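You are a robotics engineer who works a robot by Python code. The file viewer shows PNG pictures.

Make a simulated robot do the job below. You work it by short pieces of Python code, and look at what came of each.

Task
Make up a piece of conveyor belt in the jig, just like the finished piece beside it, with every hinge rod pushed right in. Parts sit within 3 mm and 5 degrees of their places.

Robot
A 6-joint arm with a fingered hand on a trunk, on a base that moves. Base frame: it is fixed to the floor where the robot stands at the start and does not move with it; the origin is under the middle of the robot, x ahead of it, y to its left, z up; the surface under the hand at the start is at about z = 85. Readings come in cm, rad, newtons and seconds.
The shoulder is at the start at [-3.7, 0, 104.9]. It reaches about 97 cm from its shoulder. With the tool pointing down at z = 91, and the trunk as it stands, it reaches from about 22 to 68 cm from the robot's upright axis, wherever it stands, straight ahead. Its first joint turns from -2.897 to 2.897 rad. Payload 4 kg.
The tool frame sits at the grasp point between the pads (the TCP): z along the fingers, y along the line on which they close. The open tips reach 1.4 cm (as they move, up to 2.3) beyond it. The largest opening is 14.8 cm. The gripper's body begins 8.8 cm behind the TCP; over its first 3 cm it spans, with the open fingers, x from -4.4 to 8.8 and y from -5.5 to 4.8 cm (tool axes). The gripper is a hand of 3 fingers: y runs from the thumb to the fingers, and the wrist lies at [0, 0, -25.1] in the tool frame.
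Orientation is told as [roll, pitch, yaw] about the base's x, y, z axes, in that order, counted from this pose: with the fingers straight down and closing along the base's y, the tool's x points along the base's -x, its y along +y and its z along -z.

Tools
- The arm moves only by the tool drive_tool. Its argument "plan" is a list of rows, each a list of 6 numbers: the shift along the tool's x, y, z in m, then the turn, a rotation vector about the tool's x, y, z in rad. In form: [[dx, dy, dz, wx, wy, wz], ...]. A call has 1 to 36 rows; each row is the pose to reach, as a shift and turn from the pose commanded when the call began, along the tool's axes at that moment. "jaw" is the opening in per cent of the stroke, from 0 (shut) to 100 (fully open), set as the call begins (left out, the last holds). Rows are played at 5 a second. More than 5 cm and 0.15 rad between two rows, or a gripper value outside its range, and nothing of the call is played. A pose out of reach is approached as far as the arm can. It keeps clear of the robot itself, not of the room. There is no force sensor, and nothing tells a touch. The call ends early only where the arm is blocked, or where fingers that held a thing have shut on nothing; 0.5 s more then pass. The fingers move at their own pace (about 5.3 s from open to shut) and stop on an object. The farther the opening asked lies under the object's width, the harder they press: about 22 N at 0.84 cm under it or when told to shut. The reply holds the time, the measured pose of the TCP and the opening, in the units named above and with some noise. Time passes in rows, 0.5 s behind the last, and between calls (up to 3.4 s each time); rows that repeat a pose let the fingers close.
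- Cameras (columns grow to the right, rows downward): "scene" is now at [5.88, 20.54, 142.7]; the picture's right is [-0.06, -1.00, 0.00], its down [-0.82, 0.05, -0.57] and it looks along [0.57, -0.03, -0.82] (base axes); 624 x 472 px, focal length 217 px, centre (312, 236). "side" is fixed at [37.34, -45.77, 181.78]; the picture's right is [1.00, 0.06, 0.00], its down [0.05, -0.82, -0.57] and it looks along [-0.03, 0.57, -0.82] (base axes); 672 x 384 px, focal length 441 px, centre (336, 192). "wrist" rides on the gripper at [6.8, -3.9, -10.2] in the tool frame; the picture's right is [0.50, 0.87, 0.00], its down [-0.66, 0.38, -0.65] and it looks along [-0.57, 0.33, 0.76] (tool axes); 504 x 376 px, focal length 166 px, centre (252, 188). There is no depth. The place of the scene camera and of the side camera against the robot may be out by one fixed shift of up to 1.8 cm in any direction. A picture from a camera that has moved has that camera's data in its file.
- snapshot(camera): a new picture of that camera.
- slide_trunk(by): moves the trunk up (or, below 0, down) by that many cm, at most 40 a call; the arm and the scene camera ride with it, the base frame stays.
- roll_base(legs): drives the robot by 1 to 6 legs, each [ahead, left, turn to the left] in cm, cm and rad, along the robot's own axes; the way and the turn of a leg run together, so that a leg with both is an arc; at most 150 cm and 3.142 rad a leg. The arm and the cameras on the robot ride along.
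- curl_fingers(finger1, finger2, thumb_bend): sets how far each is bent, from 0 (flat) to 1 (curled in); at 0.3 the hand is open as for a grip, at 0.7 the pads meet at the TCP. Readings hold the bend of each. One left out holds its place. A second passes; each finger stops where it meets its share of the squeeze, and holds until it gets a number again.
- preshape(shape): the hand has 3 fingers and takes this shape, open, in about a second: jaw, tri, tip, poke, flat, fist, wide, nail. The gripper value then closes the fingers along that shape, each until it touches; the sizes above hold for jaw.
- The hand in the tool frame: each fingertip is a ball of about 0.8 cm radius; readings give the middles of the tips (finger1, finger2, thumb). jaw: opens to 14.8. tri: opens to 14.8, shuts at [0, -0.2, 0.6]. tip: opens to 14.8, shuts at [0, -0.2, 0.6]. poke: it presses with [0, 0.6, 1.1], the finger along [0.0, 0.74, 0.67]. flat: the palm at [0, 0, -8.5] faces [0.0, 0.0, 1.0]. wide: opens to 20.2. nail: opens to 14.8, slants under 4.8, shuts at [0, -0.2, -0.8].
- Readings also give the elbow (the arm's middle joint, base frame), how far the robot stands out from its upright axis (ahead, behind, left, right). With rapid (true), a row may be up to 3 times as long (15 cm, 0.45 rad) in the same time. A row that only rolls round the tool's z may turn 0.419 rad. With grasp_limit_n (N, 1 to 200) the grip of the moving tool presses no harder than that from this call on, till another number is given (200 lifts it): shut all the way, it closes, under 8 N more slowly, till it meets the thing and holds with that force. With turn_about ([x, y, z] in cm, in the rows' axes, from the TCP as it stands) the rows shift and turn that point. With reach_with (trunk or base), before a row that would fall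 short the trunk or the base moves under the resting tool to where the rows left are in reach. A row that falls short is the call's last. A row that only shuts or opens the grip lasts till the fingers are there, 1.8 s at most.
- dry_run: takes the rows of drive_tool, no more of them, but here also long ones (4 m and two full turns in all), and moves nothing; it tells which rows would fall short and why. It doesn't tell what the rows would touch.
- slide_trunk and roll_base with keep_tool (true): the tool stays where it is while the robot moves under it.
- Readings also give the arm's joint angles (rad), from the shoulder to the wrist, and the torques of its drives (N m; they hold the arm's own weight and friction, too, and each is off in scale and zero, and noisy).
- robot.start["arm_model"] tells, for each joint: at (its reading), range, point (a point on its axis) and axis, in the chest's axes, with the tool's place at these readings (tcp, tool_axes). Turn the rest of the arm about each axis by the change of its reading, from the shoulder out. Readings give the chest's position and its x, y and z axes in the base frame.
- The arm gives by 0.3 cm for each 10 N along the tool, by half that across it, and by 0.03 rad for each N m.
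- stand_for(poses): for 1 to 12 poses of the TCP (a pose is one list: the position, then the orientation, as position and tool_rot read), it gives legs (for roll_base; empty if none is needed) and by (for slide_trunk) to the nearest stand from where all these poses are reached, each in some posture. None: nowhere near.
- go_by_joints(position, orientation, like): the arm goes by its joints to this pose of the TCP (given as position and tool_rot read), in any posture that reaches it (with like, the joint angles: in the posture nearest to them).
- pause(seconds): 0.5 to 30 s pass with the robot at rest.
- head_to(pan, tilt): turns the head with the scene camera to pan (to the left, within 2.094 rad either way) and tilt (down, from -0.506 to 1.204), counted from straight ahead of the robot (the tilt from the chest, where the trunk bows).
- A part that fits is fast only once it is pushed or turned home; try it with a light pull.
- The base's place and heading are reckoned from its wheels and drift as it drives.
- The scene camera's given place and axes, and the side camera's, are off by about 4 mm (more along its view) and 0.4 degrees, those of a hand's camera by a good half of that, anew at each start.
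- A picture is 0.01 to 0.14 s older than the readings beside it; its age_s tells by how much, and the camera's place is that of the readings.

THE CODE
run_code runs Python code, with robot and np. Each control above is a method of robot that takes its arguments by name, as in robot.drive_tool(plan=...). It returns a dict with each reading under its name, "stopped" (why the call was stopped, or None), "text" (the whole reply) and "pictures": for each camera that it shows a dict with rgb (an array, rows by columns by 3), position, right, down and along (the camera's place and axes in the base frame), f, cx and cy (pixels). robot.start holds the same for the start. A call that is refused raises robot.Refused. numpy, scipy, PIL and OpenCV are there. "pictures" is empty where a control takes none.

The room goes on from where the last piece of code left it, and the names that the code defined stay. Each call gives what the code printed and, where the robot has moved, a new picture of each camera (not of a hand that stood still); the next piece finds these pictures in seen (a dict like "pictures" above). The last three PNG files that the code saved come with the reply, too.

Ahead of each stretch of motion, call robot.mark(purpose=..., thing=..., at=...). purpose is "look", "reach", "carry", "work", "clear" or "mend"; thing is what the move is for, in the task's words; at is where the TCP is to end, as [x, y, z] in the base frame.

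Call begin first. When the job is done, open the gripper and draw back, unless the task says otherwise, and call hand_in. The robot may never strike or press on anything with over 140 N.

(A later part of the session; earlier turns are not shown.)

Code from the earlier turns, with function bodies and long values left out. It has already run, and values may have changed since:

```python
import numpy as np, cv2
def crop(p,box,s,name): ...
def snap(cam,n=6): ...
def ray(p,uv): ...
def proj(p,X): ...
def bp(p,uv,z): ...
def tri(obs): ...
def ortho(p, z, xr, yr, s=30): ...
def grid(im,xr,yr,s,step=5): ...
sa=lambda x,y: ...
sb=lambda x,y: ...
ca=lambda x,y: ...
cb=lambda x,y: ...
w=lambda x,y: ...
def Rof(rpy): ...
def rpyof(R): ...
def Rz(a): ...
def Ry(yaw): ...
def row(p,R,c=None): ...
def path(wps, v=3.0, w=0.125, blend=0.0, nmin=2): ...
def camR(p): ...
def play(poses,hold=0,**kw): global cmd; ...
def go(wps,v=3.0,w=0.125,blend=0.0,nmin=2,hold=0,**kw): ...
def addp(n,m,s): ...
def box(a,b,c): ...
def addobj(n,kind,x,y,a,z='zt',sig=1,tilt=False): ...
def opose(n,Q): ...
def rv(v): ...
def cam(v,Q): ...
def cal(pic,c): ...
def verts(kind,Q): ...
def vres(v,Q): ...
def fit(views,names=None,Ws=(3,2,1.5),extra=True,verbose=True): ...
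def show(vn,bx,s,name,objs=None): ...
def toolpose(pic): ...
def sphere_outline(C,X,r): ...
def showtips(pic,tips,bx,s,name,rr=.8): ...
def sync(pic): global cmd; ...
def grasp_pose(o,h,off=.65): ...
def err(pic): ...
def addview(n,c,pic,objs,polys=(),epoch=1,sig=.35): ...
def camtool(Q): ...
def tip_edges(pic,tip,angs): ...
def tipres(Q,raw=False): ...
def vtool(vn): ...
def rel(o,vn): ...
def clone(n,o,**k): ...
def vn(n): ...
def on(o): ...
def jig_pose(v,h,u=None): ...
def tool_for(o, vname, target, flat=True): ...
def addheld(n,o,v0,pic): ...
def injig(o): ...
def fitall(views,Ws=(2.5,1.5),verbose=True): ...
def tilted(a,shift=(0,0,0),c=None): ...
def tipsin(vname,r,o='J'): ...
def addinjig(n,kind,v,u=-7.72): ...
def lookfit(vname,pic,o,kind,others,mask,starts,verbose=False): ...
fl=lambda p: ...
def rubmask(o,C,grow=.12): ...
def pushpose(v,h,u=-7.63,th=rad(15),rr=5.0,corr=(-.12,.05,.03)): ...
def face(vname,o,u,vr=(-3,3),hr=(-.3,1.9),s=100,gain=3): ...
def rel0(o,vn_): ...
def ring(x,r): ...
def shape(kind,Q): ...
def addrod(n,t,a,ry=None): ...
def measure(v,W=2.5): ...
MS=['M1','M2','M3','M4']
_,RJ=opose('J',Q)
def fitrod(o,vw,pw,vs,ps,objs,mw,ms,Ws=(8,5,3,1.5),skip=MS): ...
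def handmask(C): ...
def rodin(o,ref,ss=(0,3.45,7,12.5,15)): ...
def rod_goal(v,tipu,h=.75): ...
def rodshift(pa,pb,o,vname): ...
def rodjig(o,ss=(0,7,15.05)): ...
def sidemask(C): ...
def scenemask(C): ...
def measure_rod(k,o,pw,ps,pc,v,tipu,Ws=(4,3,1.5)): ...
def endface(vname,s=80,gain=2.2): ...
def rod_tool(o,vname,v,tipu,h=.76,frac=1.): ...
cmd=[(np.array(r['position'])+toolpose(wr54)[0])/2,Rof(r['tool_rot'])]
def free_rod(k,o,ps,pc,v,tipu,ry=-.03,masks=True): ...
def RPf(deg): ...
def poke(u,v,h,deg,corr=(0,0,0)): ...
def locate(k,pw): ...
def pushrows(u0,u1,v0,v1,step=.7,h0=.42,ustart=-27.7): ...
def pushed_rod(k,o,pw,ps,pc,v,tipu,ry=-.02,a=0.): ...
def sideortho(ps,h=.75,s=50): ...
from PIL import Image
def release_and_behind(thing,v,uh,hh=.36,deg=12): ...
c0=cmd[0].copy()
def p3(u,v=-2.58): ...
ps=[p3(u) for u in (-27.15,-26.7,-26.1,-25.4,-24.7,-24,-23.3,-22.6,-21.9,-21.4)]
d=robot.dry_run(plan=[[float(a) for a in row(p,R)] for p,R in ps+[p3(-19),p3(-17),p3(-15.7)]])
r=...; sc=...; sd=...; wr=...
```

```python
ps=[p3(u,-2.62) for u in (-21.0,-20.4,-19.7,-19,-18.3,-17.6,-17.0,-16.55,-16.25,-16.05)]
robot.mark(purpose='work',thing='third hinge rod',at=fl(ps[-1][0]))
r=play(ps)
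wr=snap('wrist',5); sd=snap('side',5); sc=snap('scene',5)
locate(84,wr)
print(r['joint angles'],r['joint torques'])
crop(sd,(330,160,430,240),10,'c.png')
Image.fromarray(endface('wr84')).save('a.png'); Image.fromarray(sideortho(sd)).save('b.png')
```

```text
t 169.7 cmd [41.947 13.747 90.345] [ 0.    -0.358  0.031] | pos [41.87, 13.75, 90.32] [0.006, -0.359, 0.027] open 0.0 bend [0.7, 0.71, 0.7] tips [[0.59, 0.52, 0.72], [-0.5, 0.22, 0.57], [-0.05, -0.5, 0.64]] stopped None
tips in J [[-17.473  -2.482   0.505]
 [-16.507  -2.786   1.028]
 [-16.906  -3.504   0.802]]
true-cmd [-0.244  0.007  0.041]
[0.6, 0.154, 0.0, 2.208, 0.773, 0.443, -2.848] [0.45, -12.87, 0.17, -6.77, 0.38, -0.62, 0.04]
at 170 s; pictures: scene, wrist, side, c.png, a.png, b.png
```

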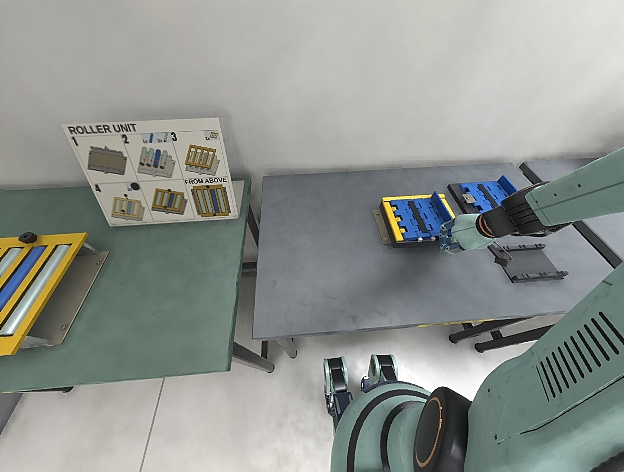

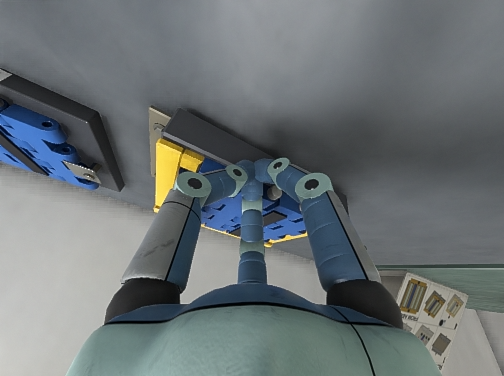

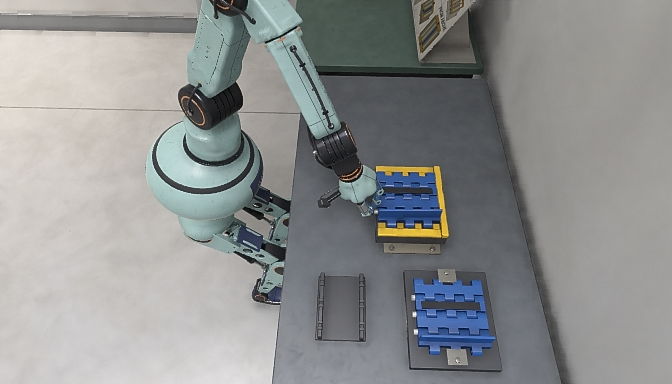

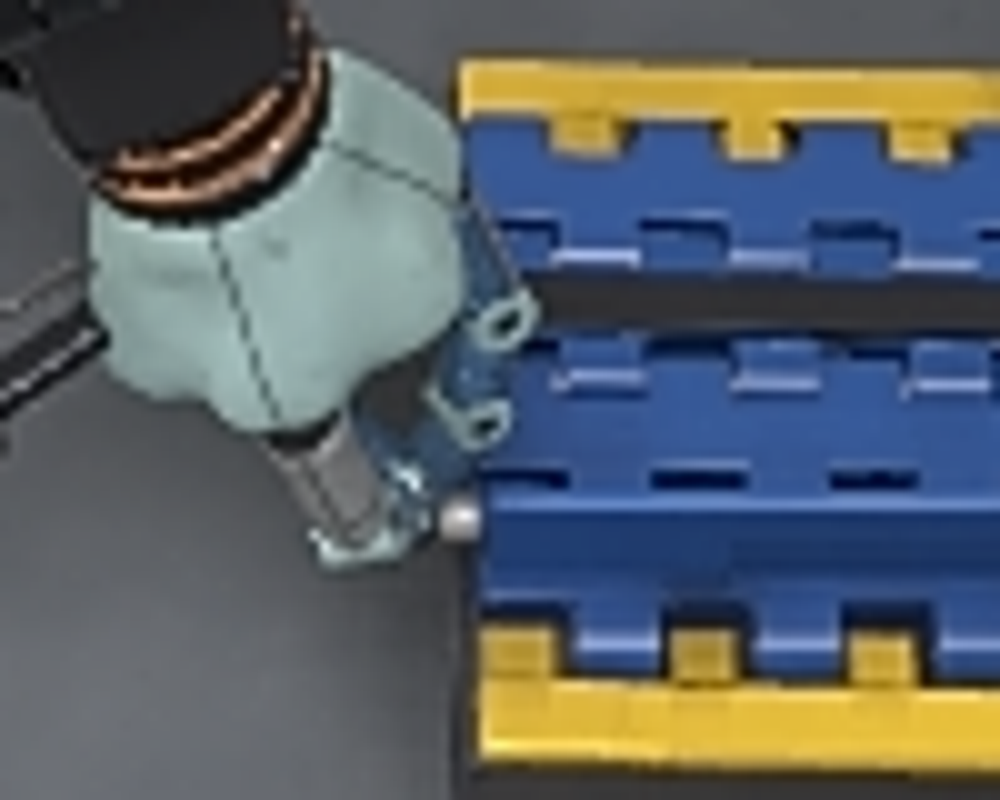

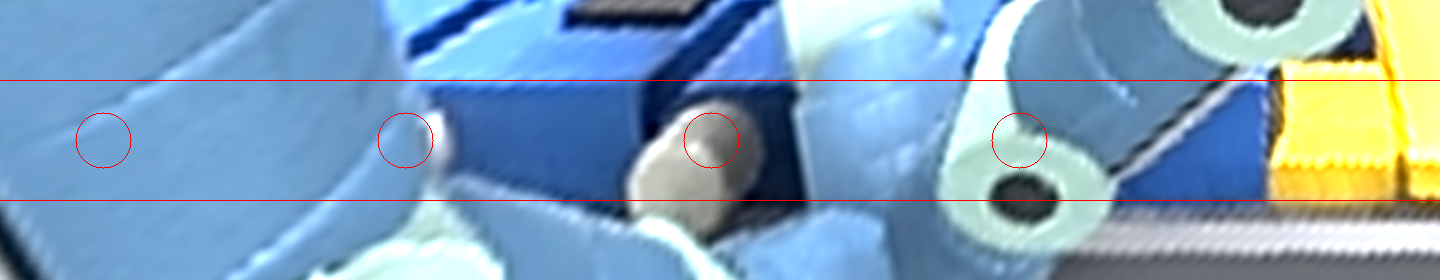

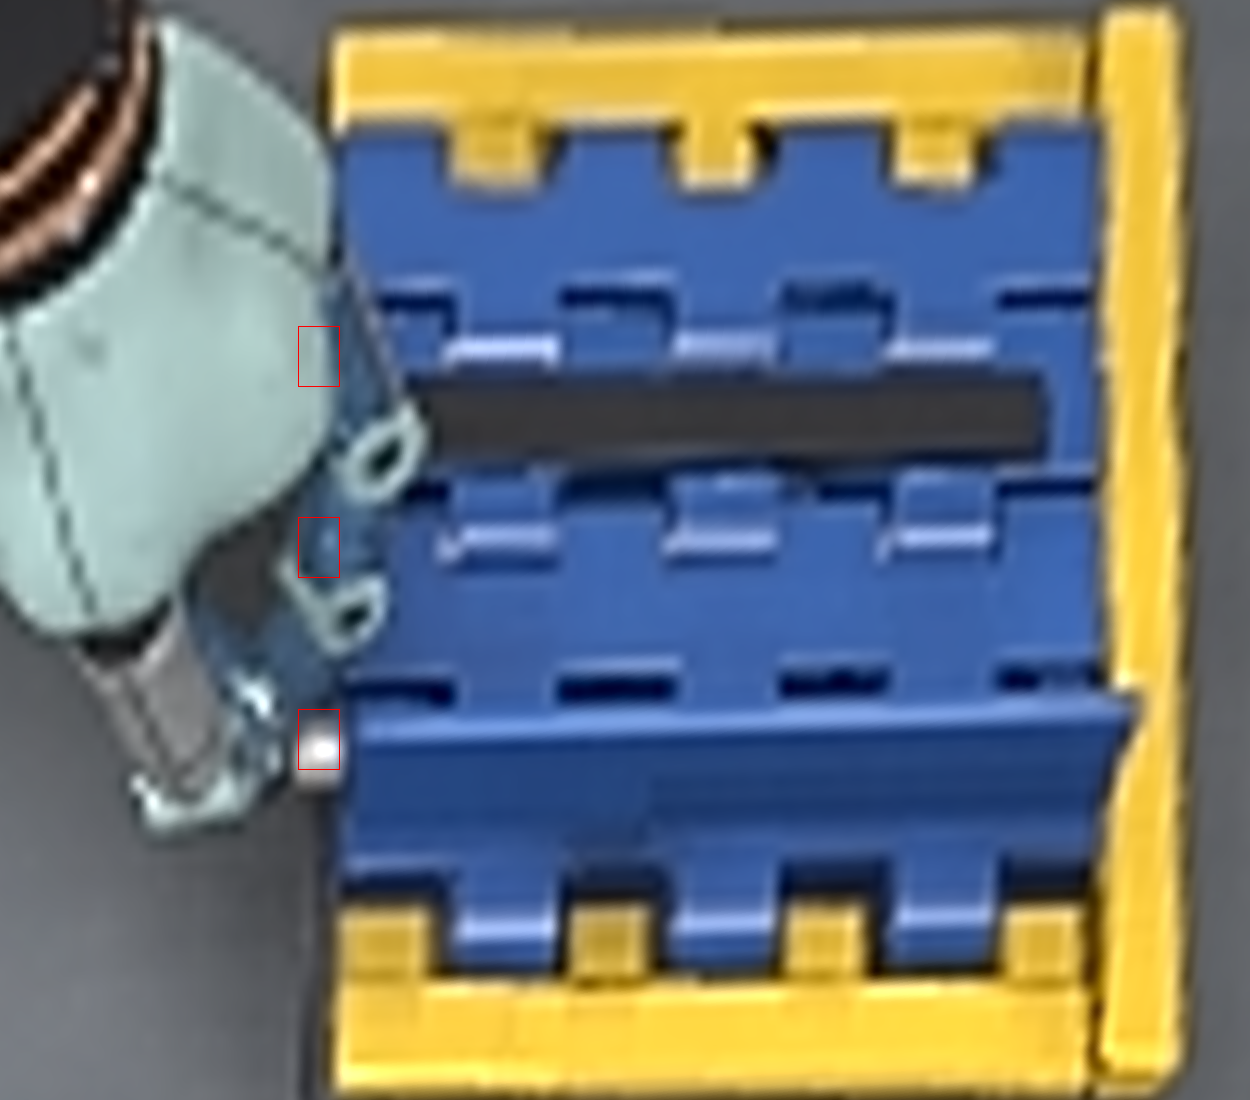

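```python
ps=[p3(-15.92,-2.58),p3(-15.8,-2.46)]
robot.mark(purpose='work',thing='third hinge rod',at=fl(ps[-1][0]))
r=play(ps)
wr=snap('wrist',5); sd=snap('side',5)
locate(85,wr)
print(r['joint angles'],r['joint torques'])
Image.fromarray(endface('wr85')).save('a.png'); Image.fromarray(sideortho(sd)).save('b.png')
```

```text
t 170.4 cmd [42.192 13.915 90.345] [ 0.    -0.358  0.031] | pos [41.88, 13.93, 90.43] [0.006, -0.359, 0.027] open 0.0 bend [0.7, 0.71, 0.7] tips [[0.61, 0.44, 0.57], [-0.36, 0.33, 0.6], [-0.05, -0.5, 0.64]] stopped None
tips in J [[-17.464  -2.411   0.673]
 [-16.546  -2.524   0.986]
 [-16.824  -3.353   0.836]]
true-cmd [-0.412 -0.008  0.076]
[0.597, 0.154, 0.0, 2.208, 0.768, 0.443, -2.841] [-1.16, -13.65, 0.18, -7.68, 0.97, -0.65, -0.01]
at 170 s; pictures: scene, wrist, side, a.png, b.png
```

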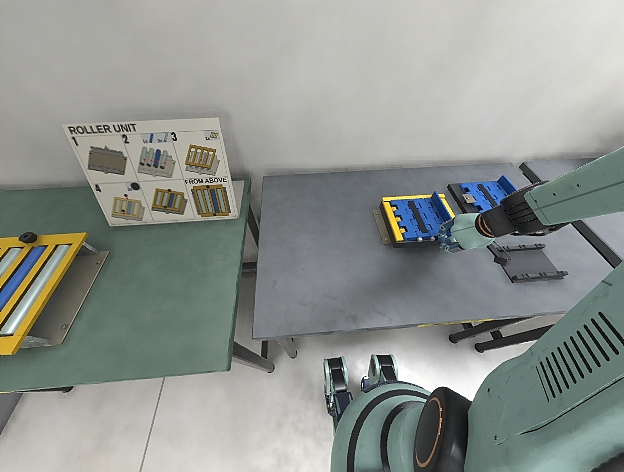

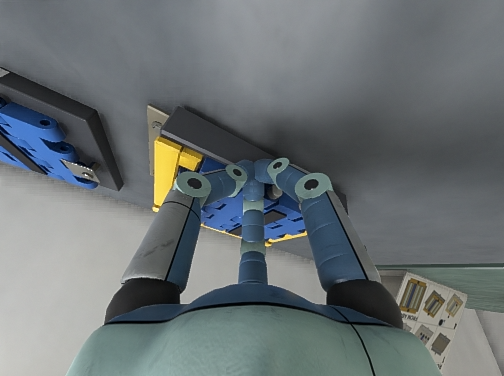

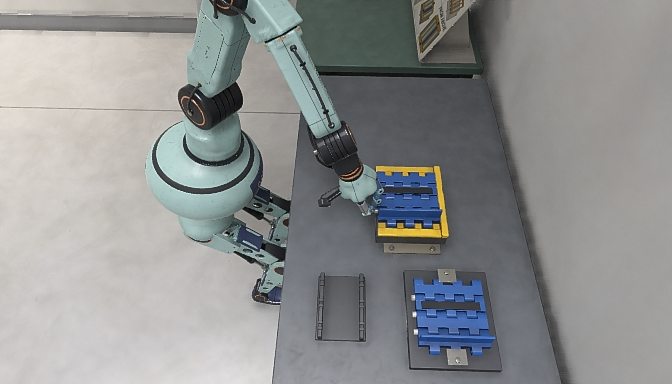

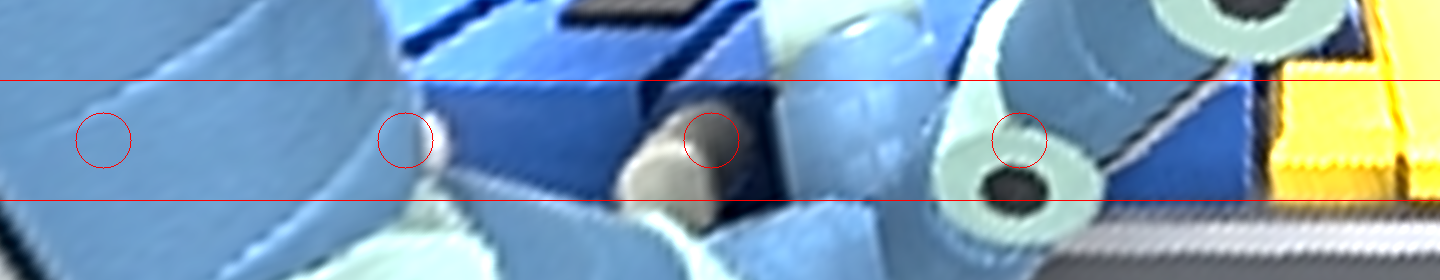

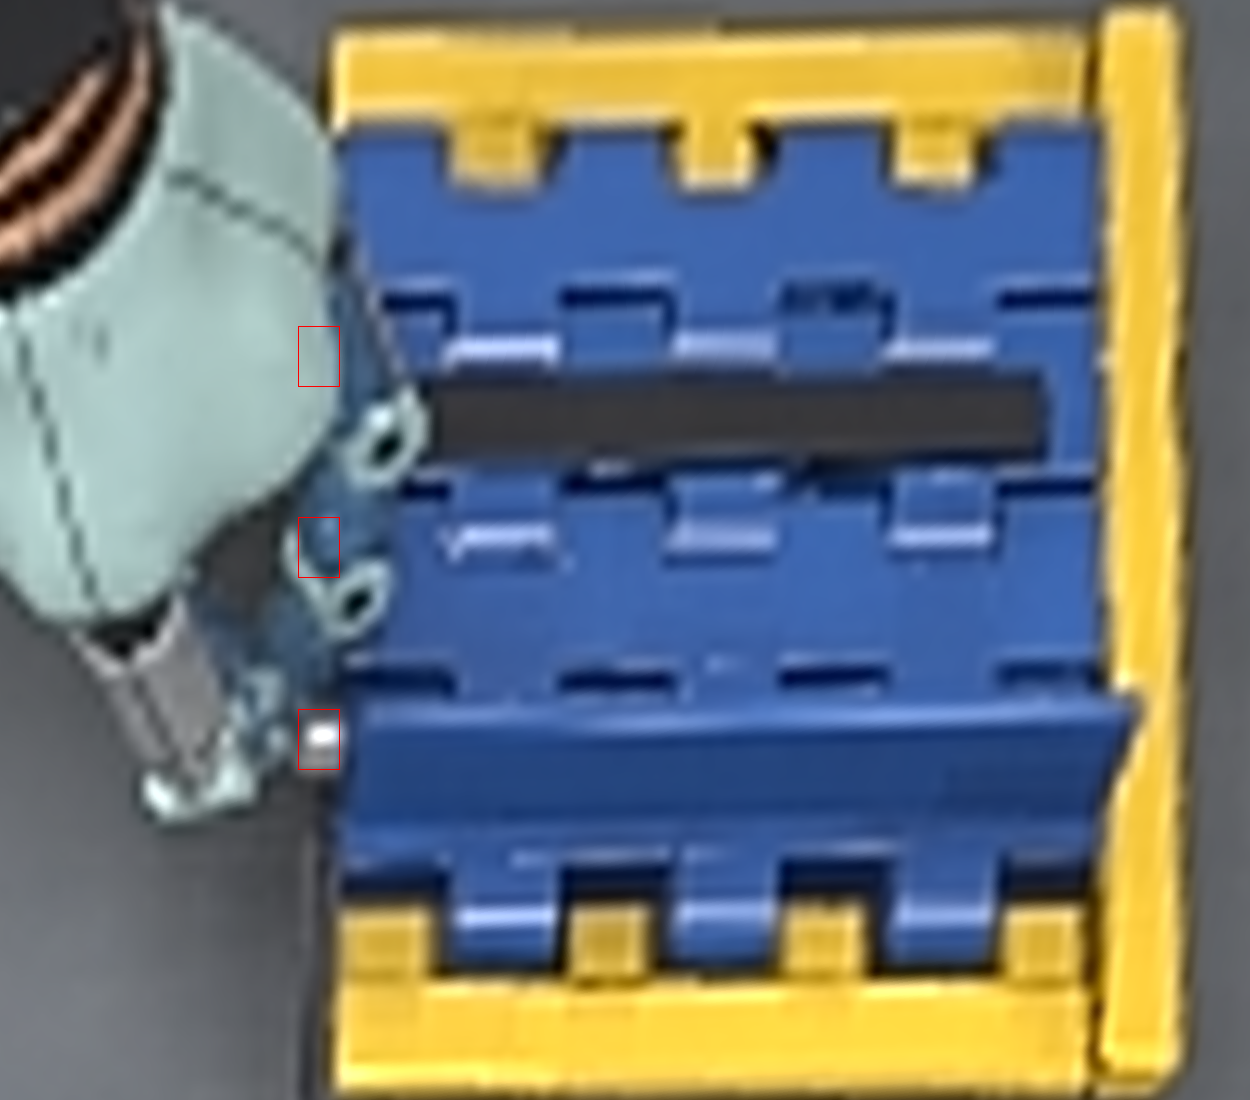

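```python
g=poke(-21.,-2.5,2.6,15)
robot.mark(purpose='clear',thing='third hinge rod',at=fl(g[0]))
r=play([p3(-16.6,-2.5),poke(-18.5,-2.5,1.4,18.5),g])
wr=snap('wrist',6); sd=snap('side',10); sc=snap('scene',8)
locate(86,wr)
Image.fromarray(endface('wr86')).save('a.png'); Image.fromarray(sideortho(sd)).save('b.png')
crop(sd,(355,155,515,380),6,'c.png')
```

```text
t 171.5 cmd [37.034 13.715 92.048] [ 0.    -0.262  0.031] | pos [37.06, 13.85, 92.25] [-0.004, -0.27, 0.031] open 0.0 bend [0.7, 0.7, 0.7] tips [[0.49, 0.56, 0.57], [-0.55, 0.3, 0.53], [-0.04, -0.52, 0.54]] stopped None
tips in J [[-22.219  -2.259   2.545]
 [-21.227  -2.519   2.86 ]
 [-21.717  -3.339   2.718]]
true-cmd [-0.056  0.082  0.18 ]
at 171 s; pictures: scene, wrist, side, a.png, b.png, c.png
```

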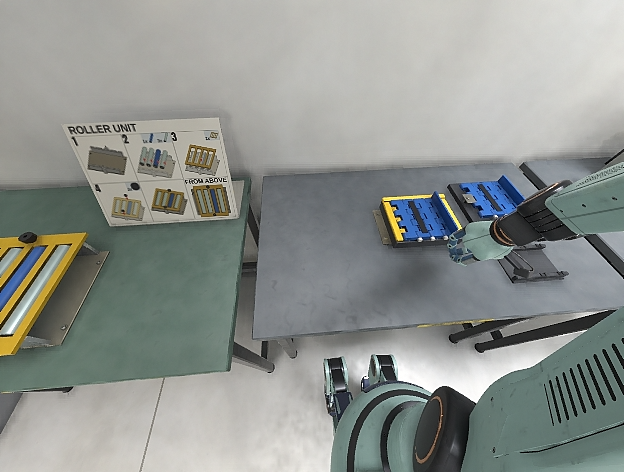

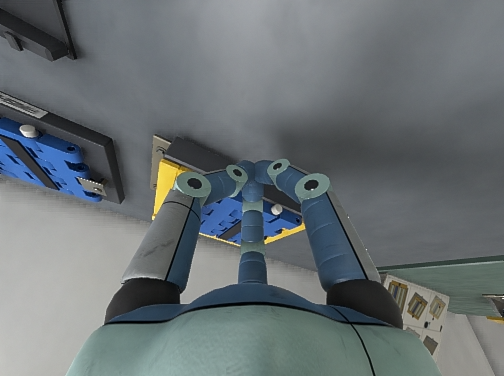

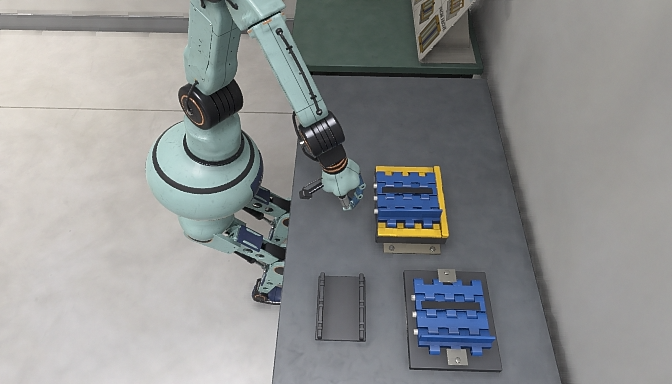

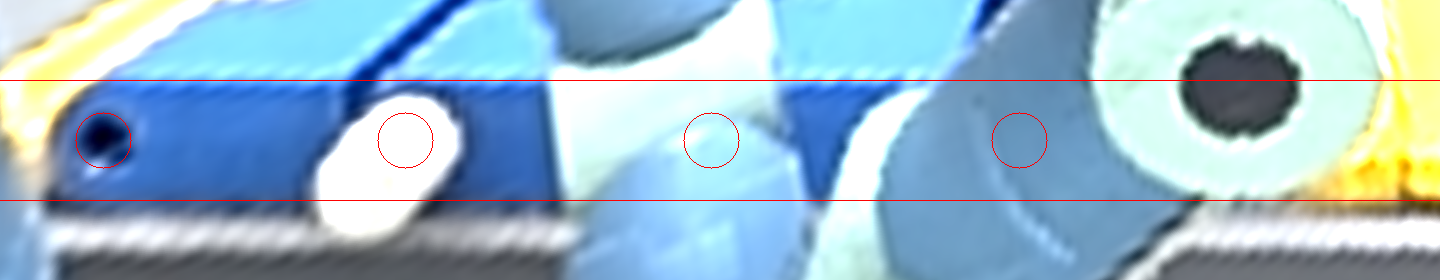

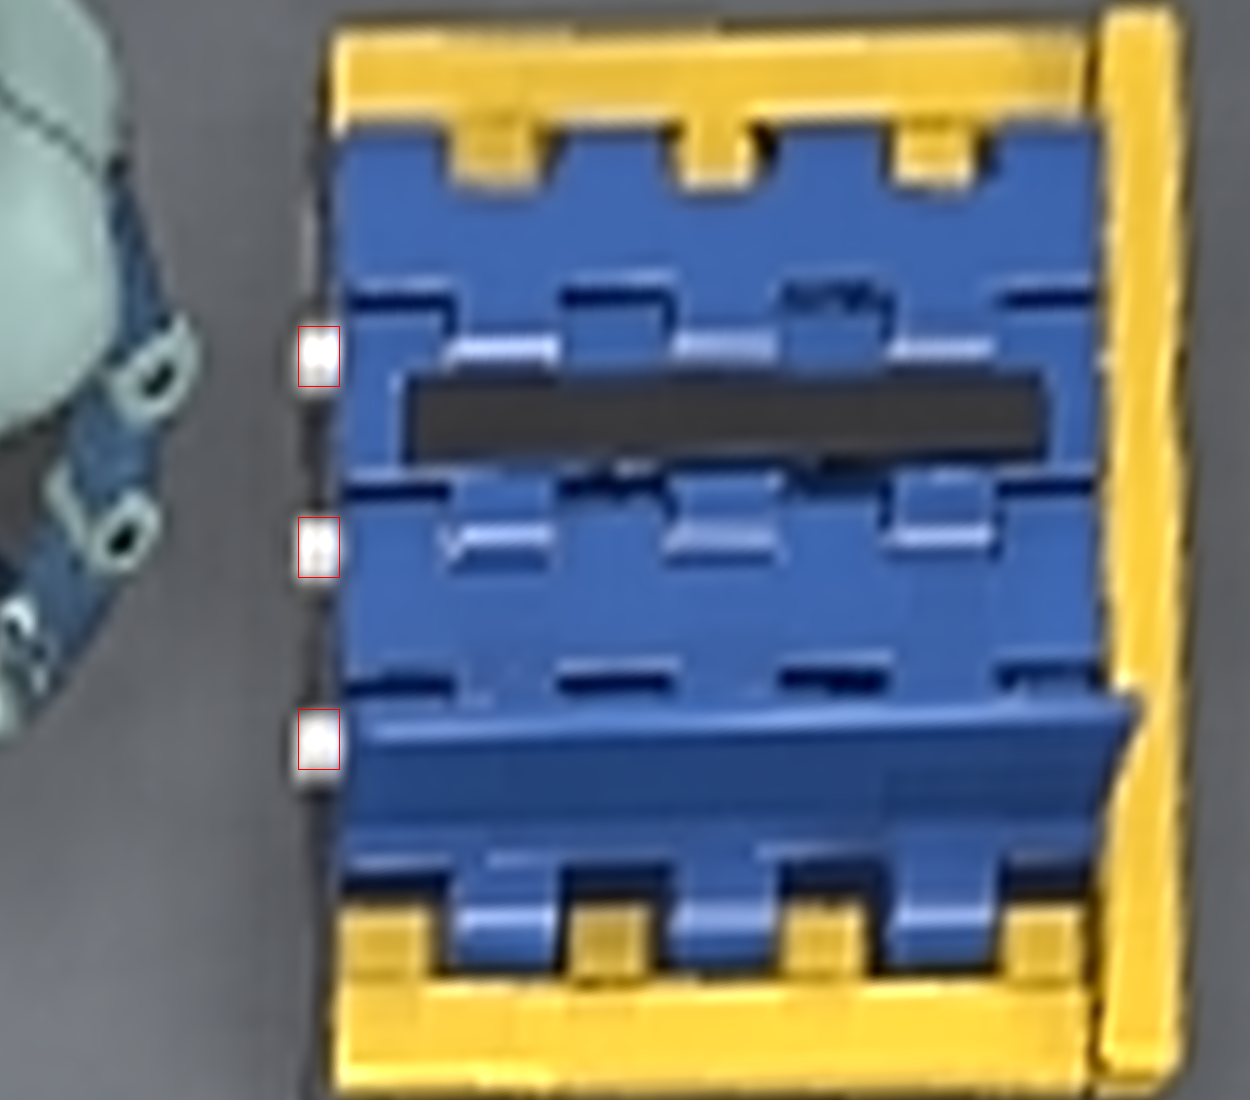

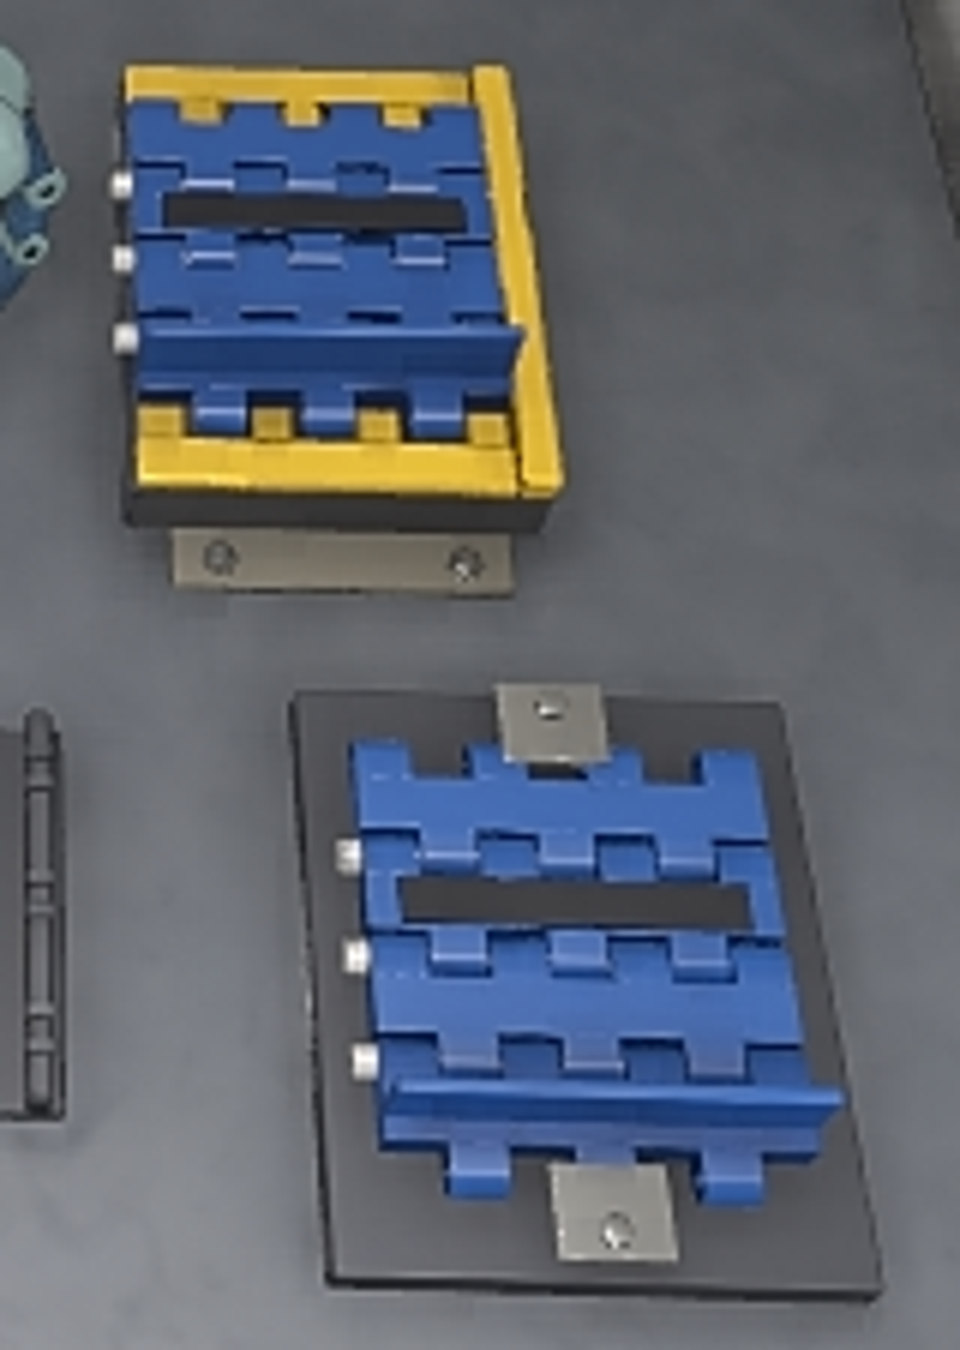

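```python
g=(np.array([34.,14.,103.]),Ry(.03))
d=robot.dry_run(plan=[[float(a) for a in row(*g)]]); print(d['text'][:100])
robot.mark(purpose='clear',thing='piece of conveyor belt',at=fl(g[0]))
r=go([g],v=1.1,jaw=100)
sd=snap('side',10); sc=snap('scene',10); wr=snap('wrist',6)
print(wr['r']['text'])
addview('sd87','s',sd,MS+['J'],rubmask('M2',cal(sd,'s'),.25)); addview('sc87','c',sc,MS+['J'],rubmask('M2',cal(sc,'c'),.25))
fit(['sd87','sc87'],vn('sc87')+on('M4')+on('M1'),Ws=(3,2,1.5),extra=False)
for m in ('M1','M4'): injig(m)
so=sideortho(sd).astype(float)
for v in (3.88,.05,-3.82):
    p=so[int((11-v-.25)*50):int((11-v+.25)*50),250:400,0].mean(0); i=np.where(p>(p.max()+80)/2)[0]; print('head',v,'u from',-22+(250+i[0])/50,'to',-22+(251+i[-1])/50)
Image.fromarray(sideortho(sd)).save('a.png'); crop(sc,(365,165,545,260),7,'b.png'); crop(wr,(120,80,380,290),5,'c.png')
```

```text
every row is in reach
fingertips at the last pose, as now bent (base frame): [[33.4, 14.5, 102.3], [
t 174.6 cmd [ 34.  14. 103.] [0.   0.   0.03] | pos [33.95, 14.15, 102.79] [0.004, -0.003, 0.027] open 14.78 bend [0.3, 0.3, 0.3] tips [[7.14, 4.07, 0.61], [-7.07, 4.06, 0.63], [-0.02, -8.16, 0.61]] stopped None
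taken
sd87 [('M1', 27, 0.17), ('M2', 7, 0.16), ('M3', 7, 0.19), ('M4', 36, 0.33), ('J', 99, 0.15)]
sc87 [('M1', 16, 0.43), ('M2', 3, 0.44), ('M3', 5, 0.51), ('M4', 29, 0.34), ('J', 69, 0.16)]
M4x=51.267(0.029)  M4y=11.506(0.022)  M4a=0.032(0.004)  M1x=50.941(0.031)  M1y=22.767(0.026)  M1a=0.033(0.005)
M1 in jig [-7.664  5.716  0.   ] [0.    0.    0.002] u0 -7.76
M4 in jig [-7.687 -5.549  0.   ] [0.    0.    0.001] u0 -7.76
head 3.88 u from -16.06 to -15.2
head 0.05 u from -16.08 to -15.2
head -3.82 u from -16.08 to -15.16
at 175 s; pictures: scene, wrist, side, a.png, b.png, c.png
```

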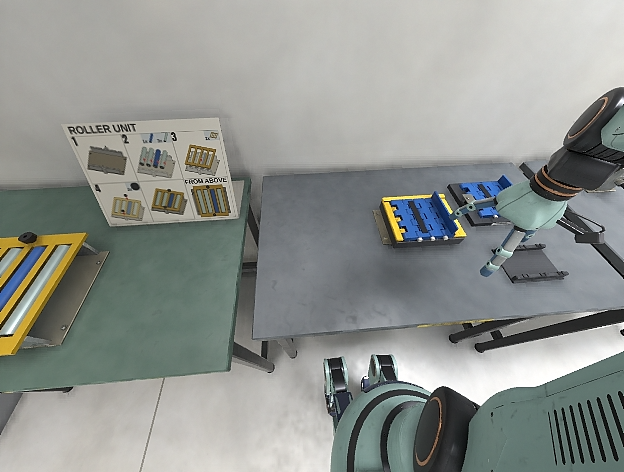

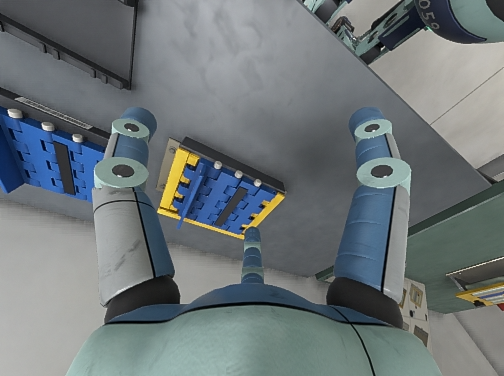

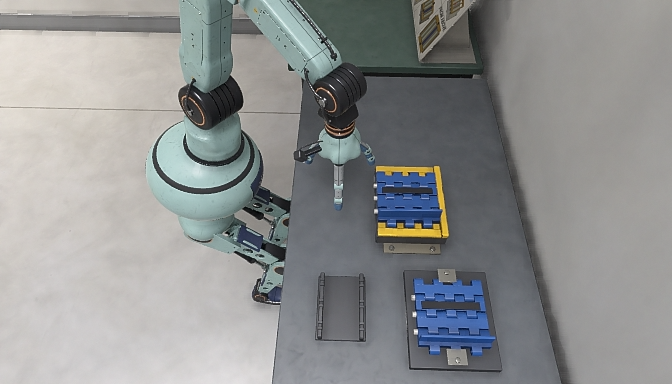

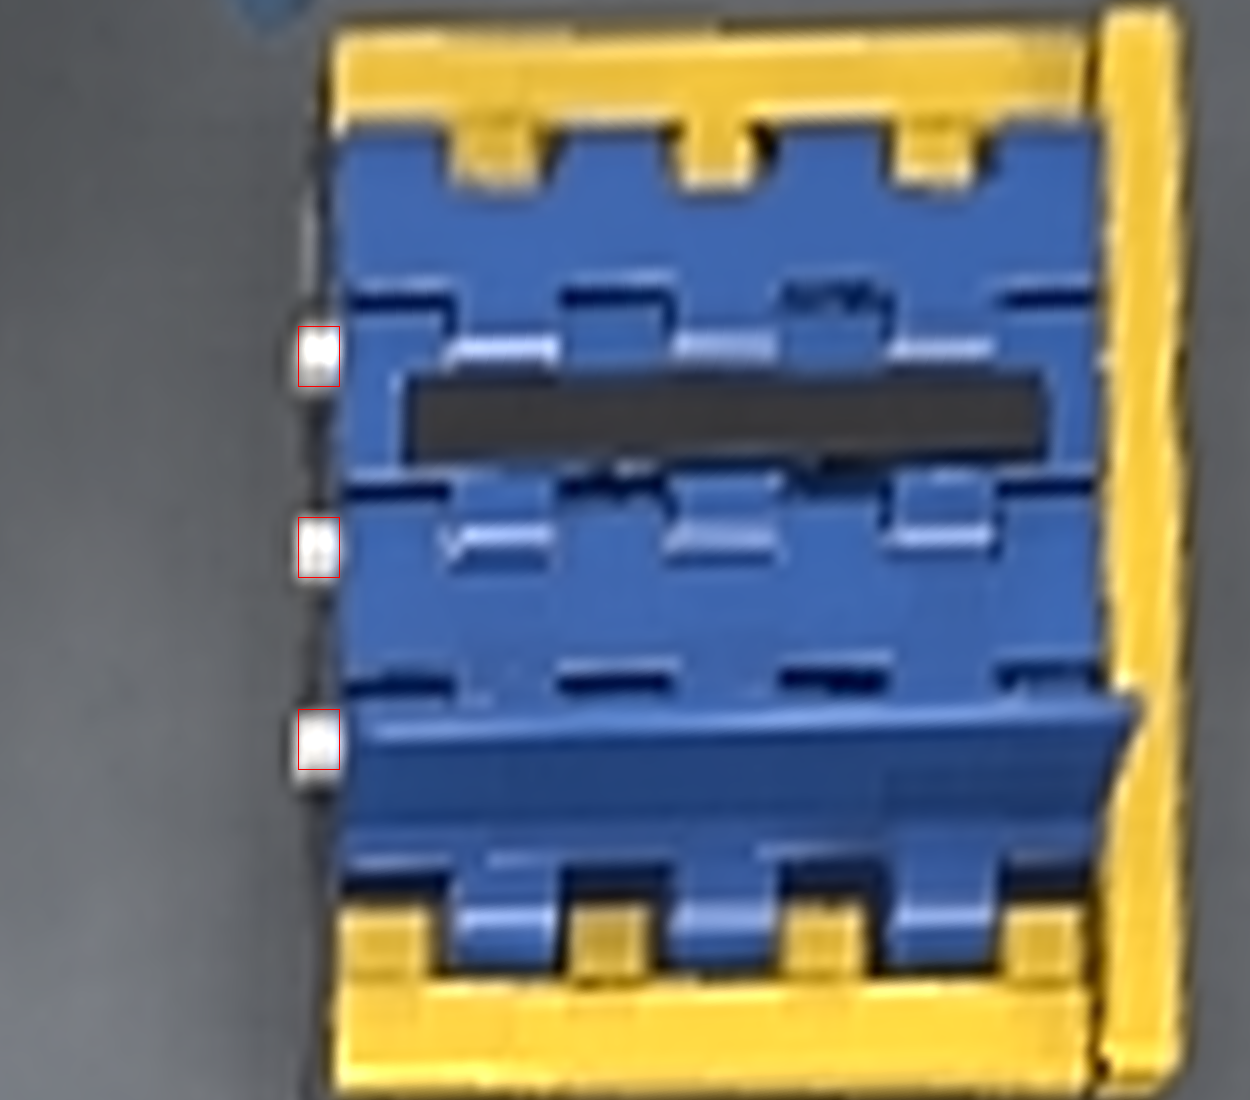

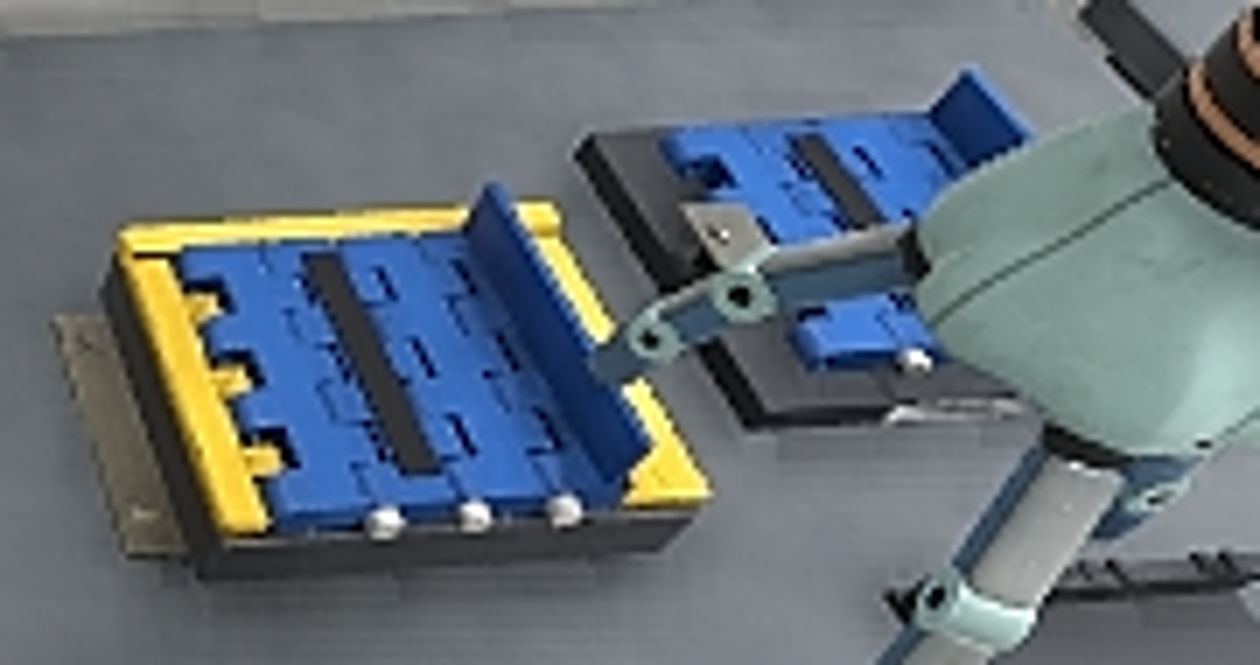

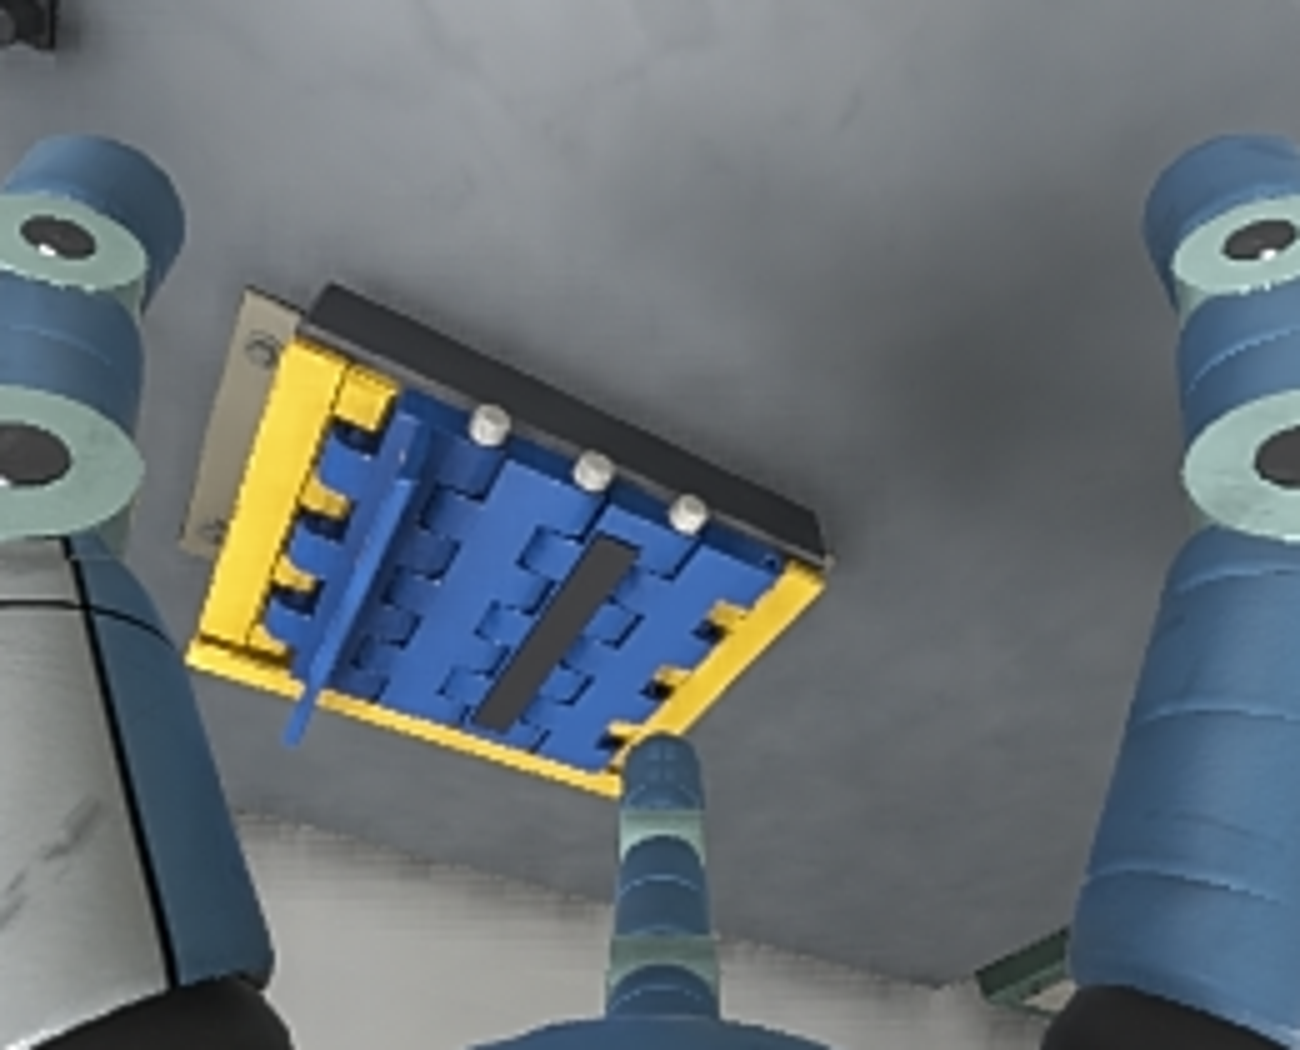

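Request:
hand_in()

```text
Handed in.
```

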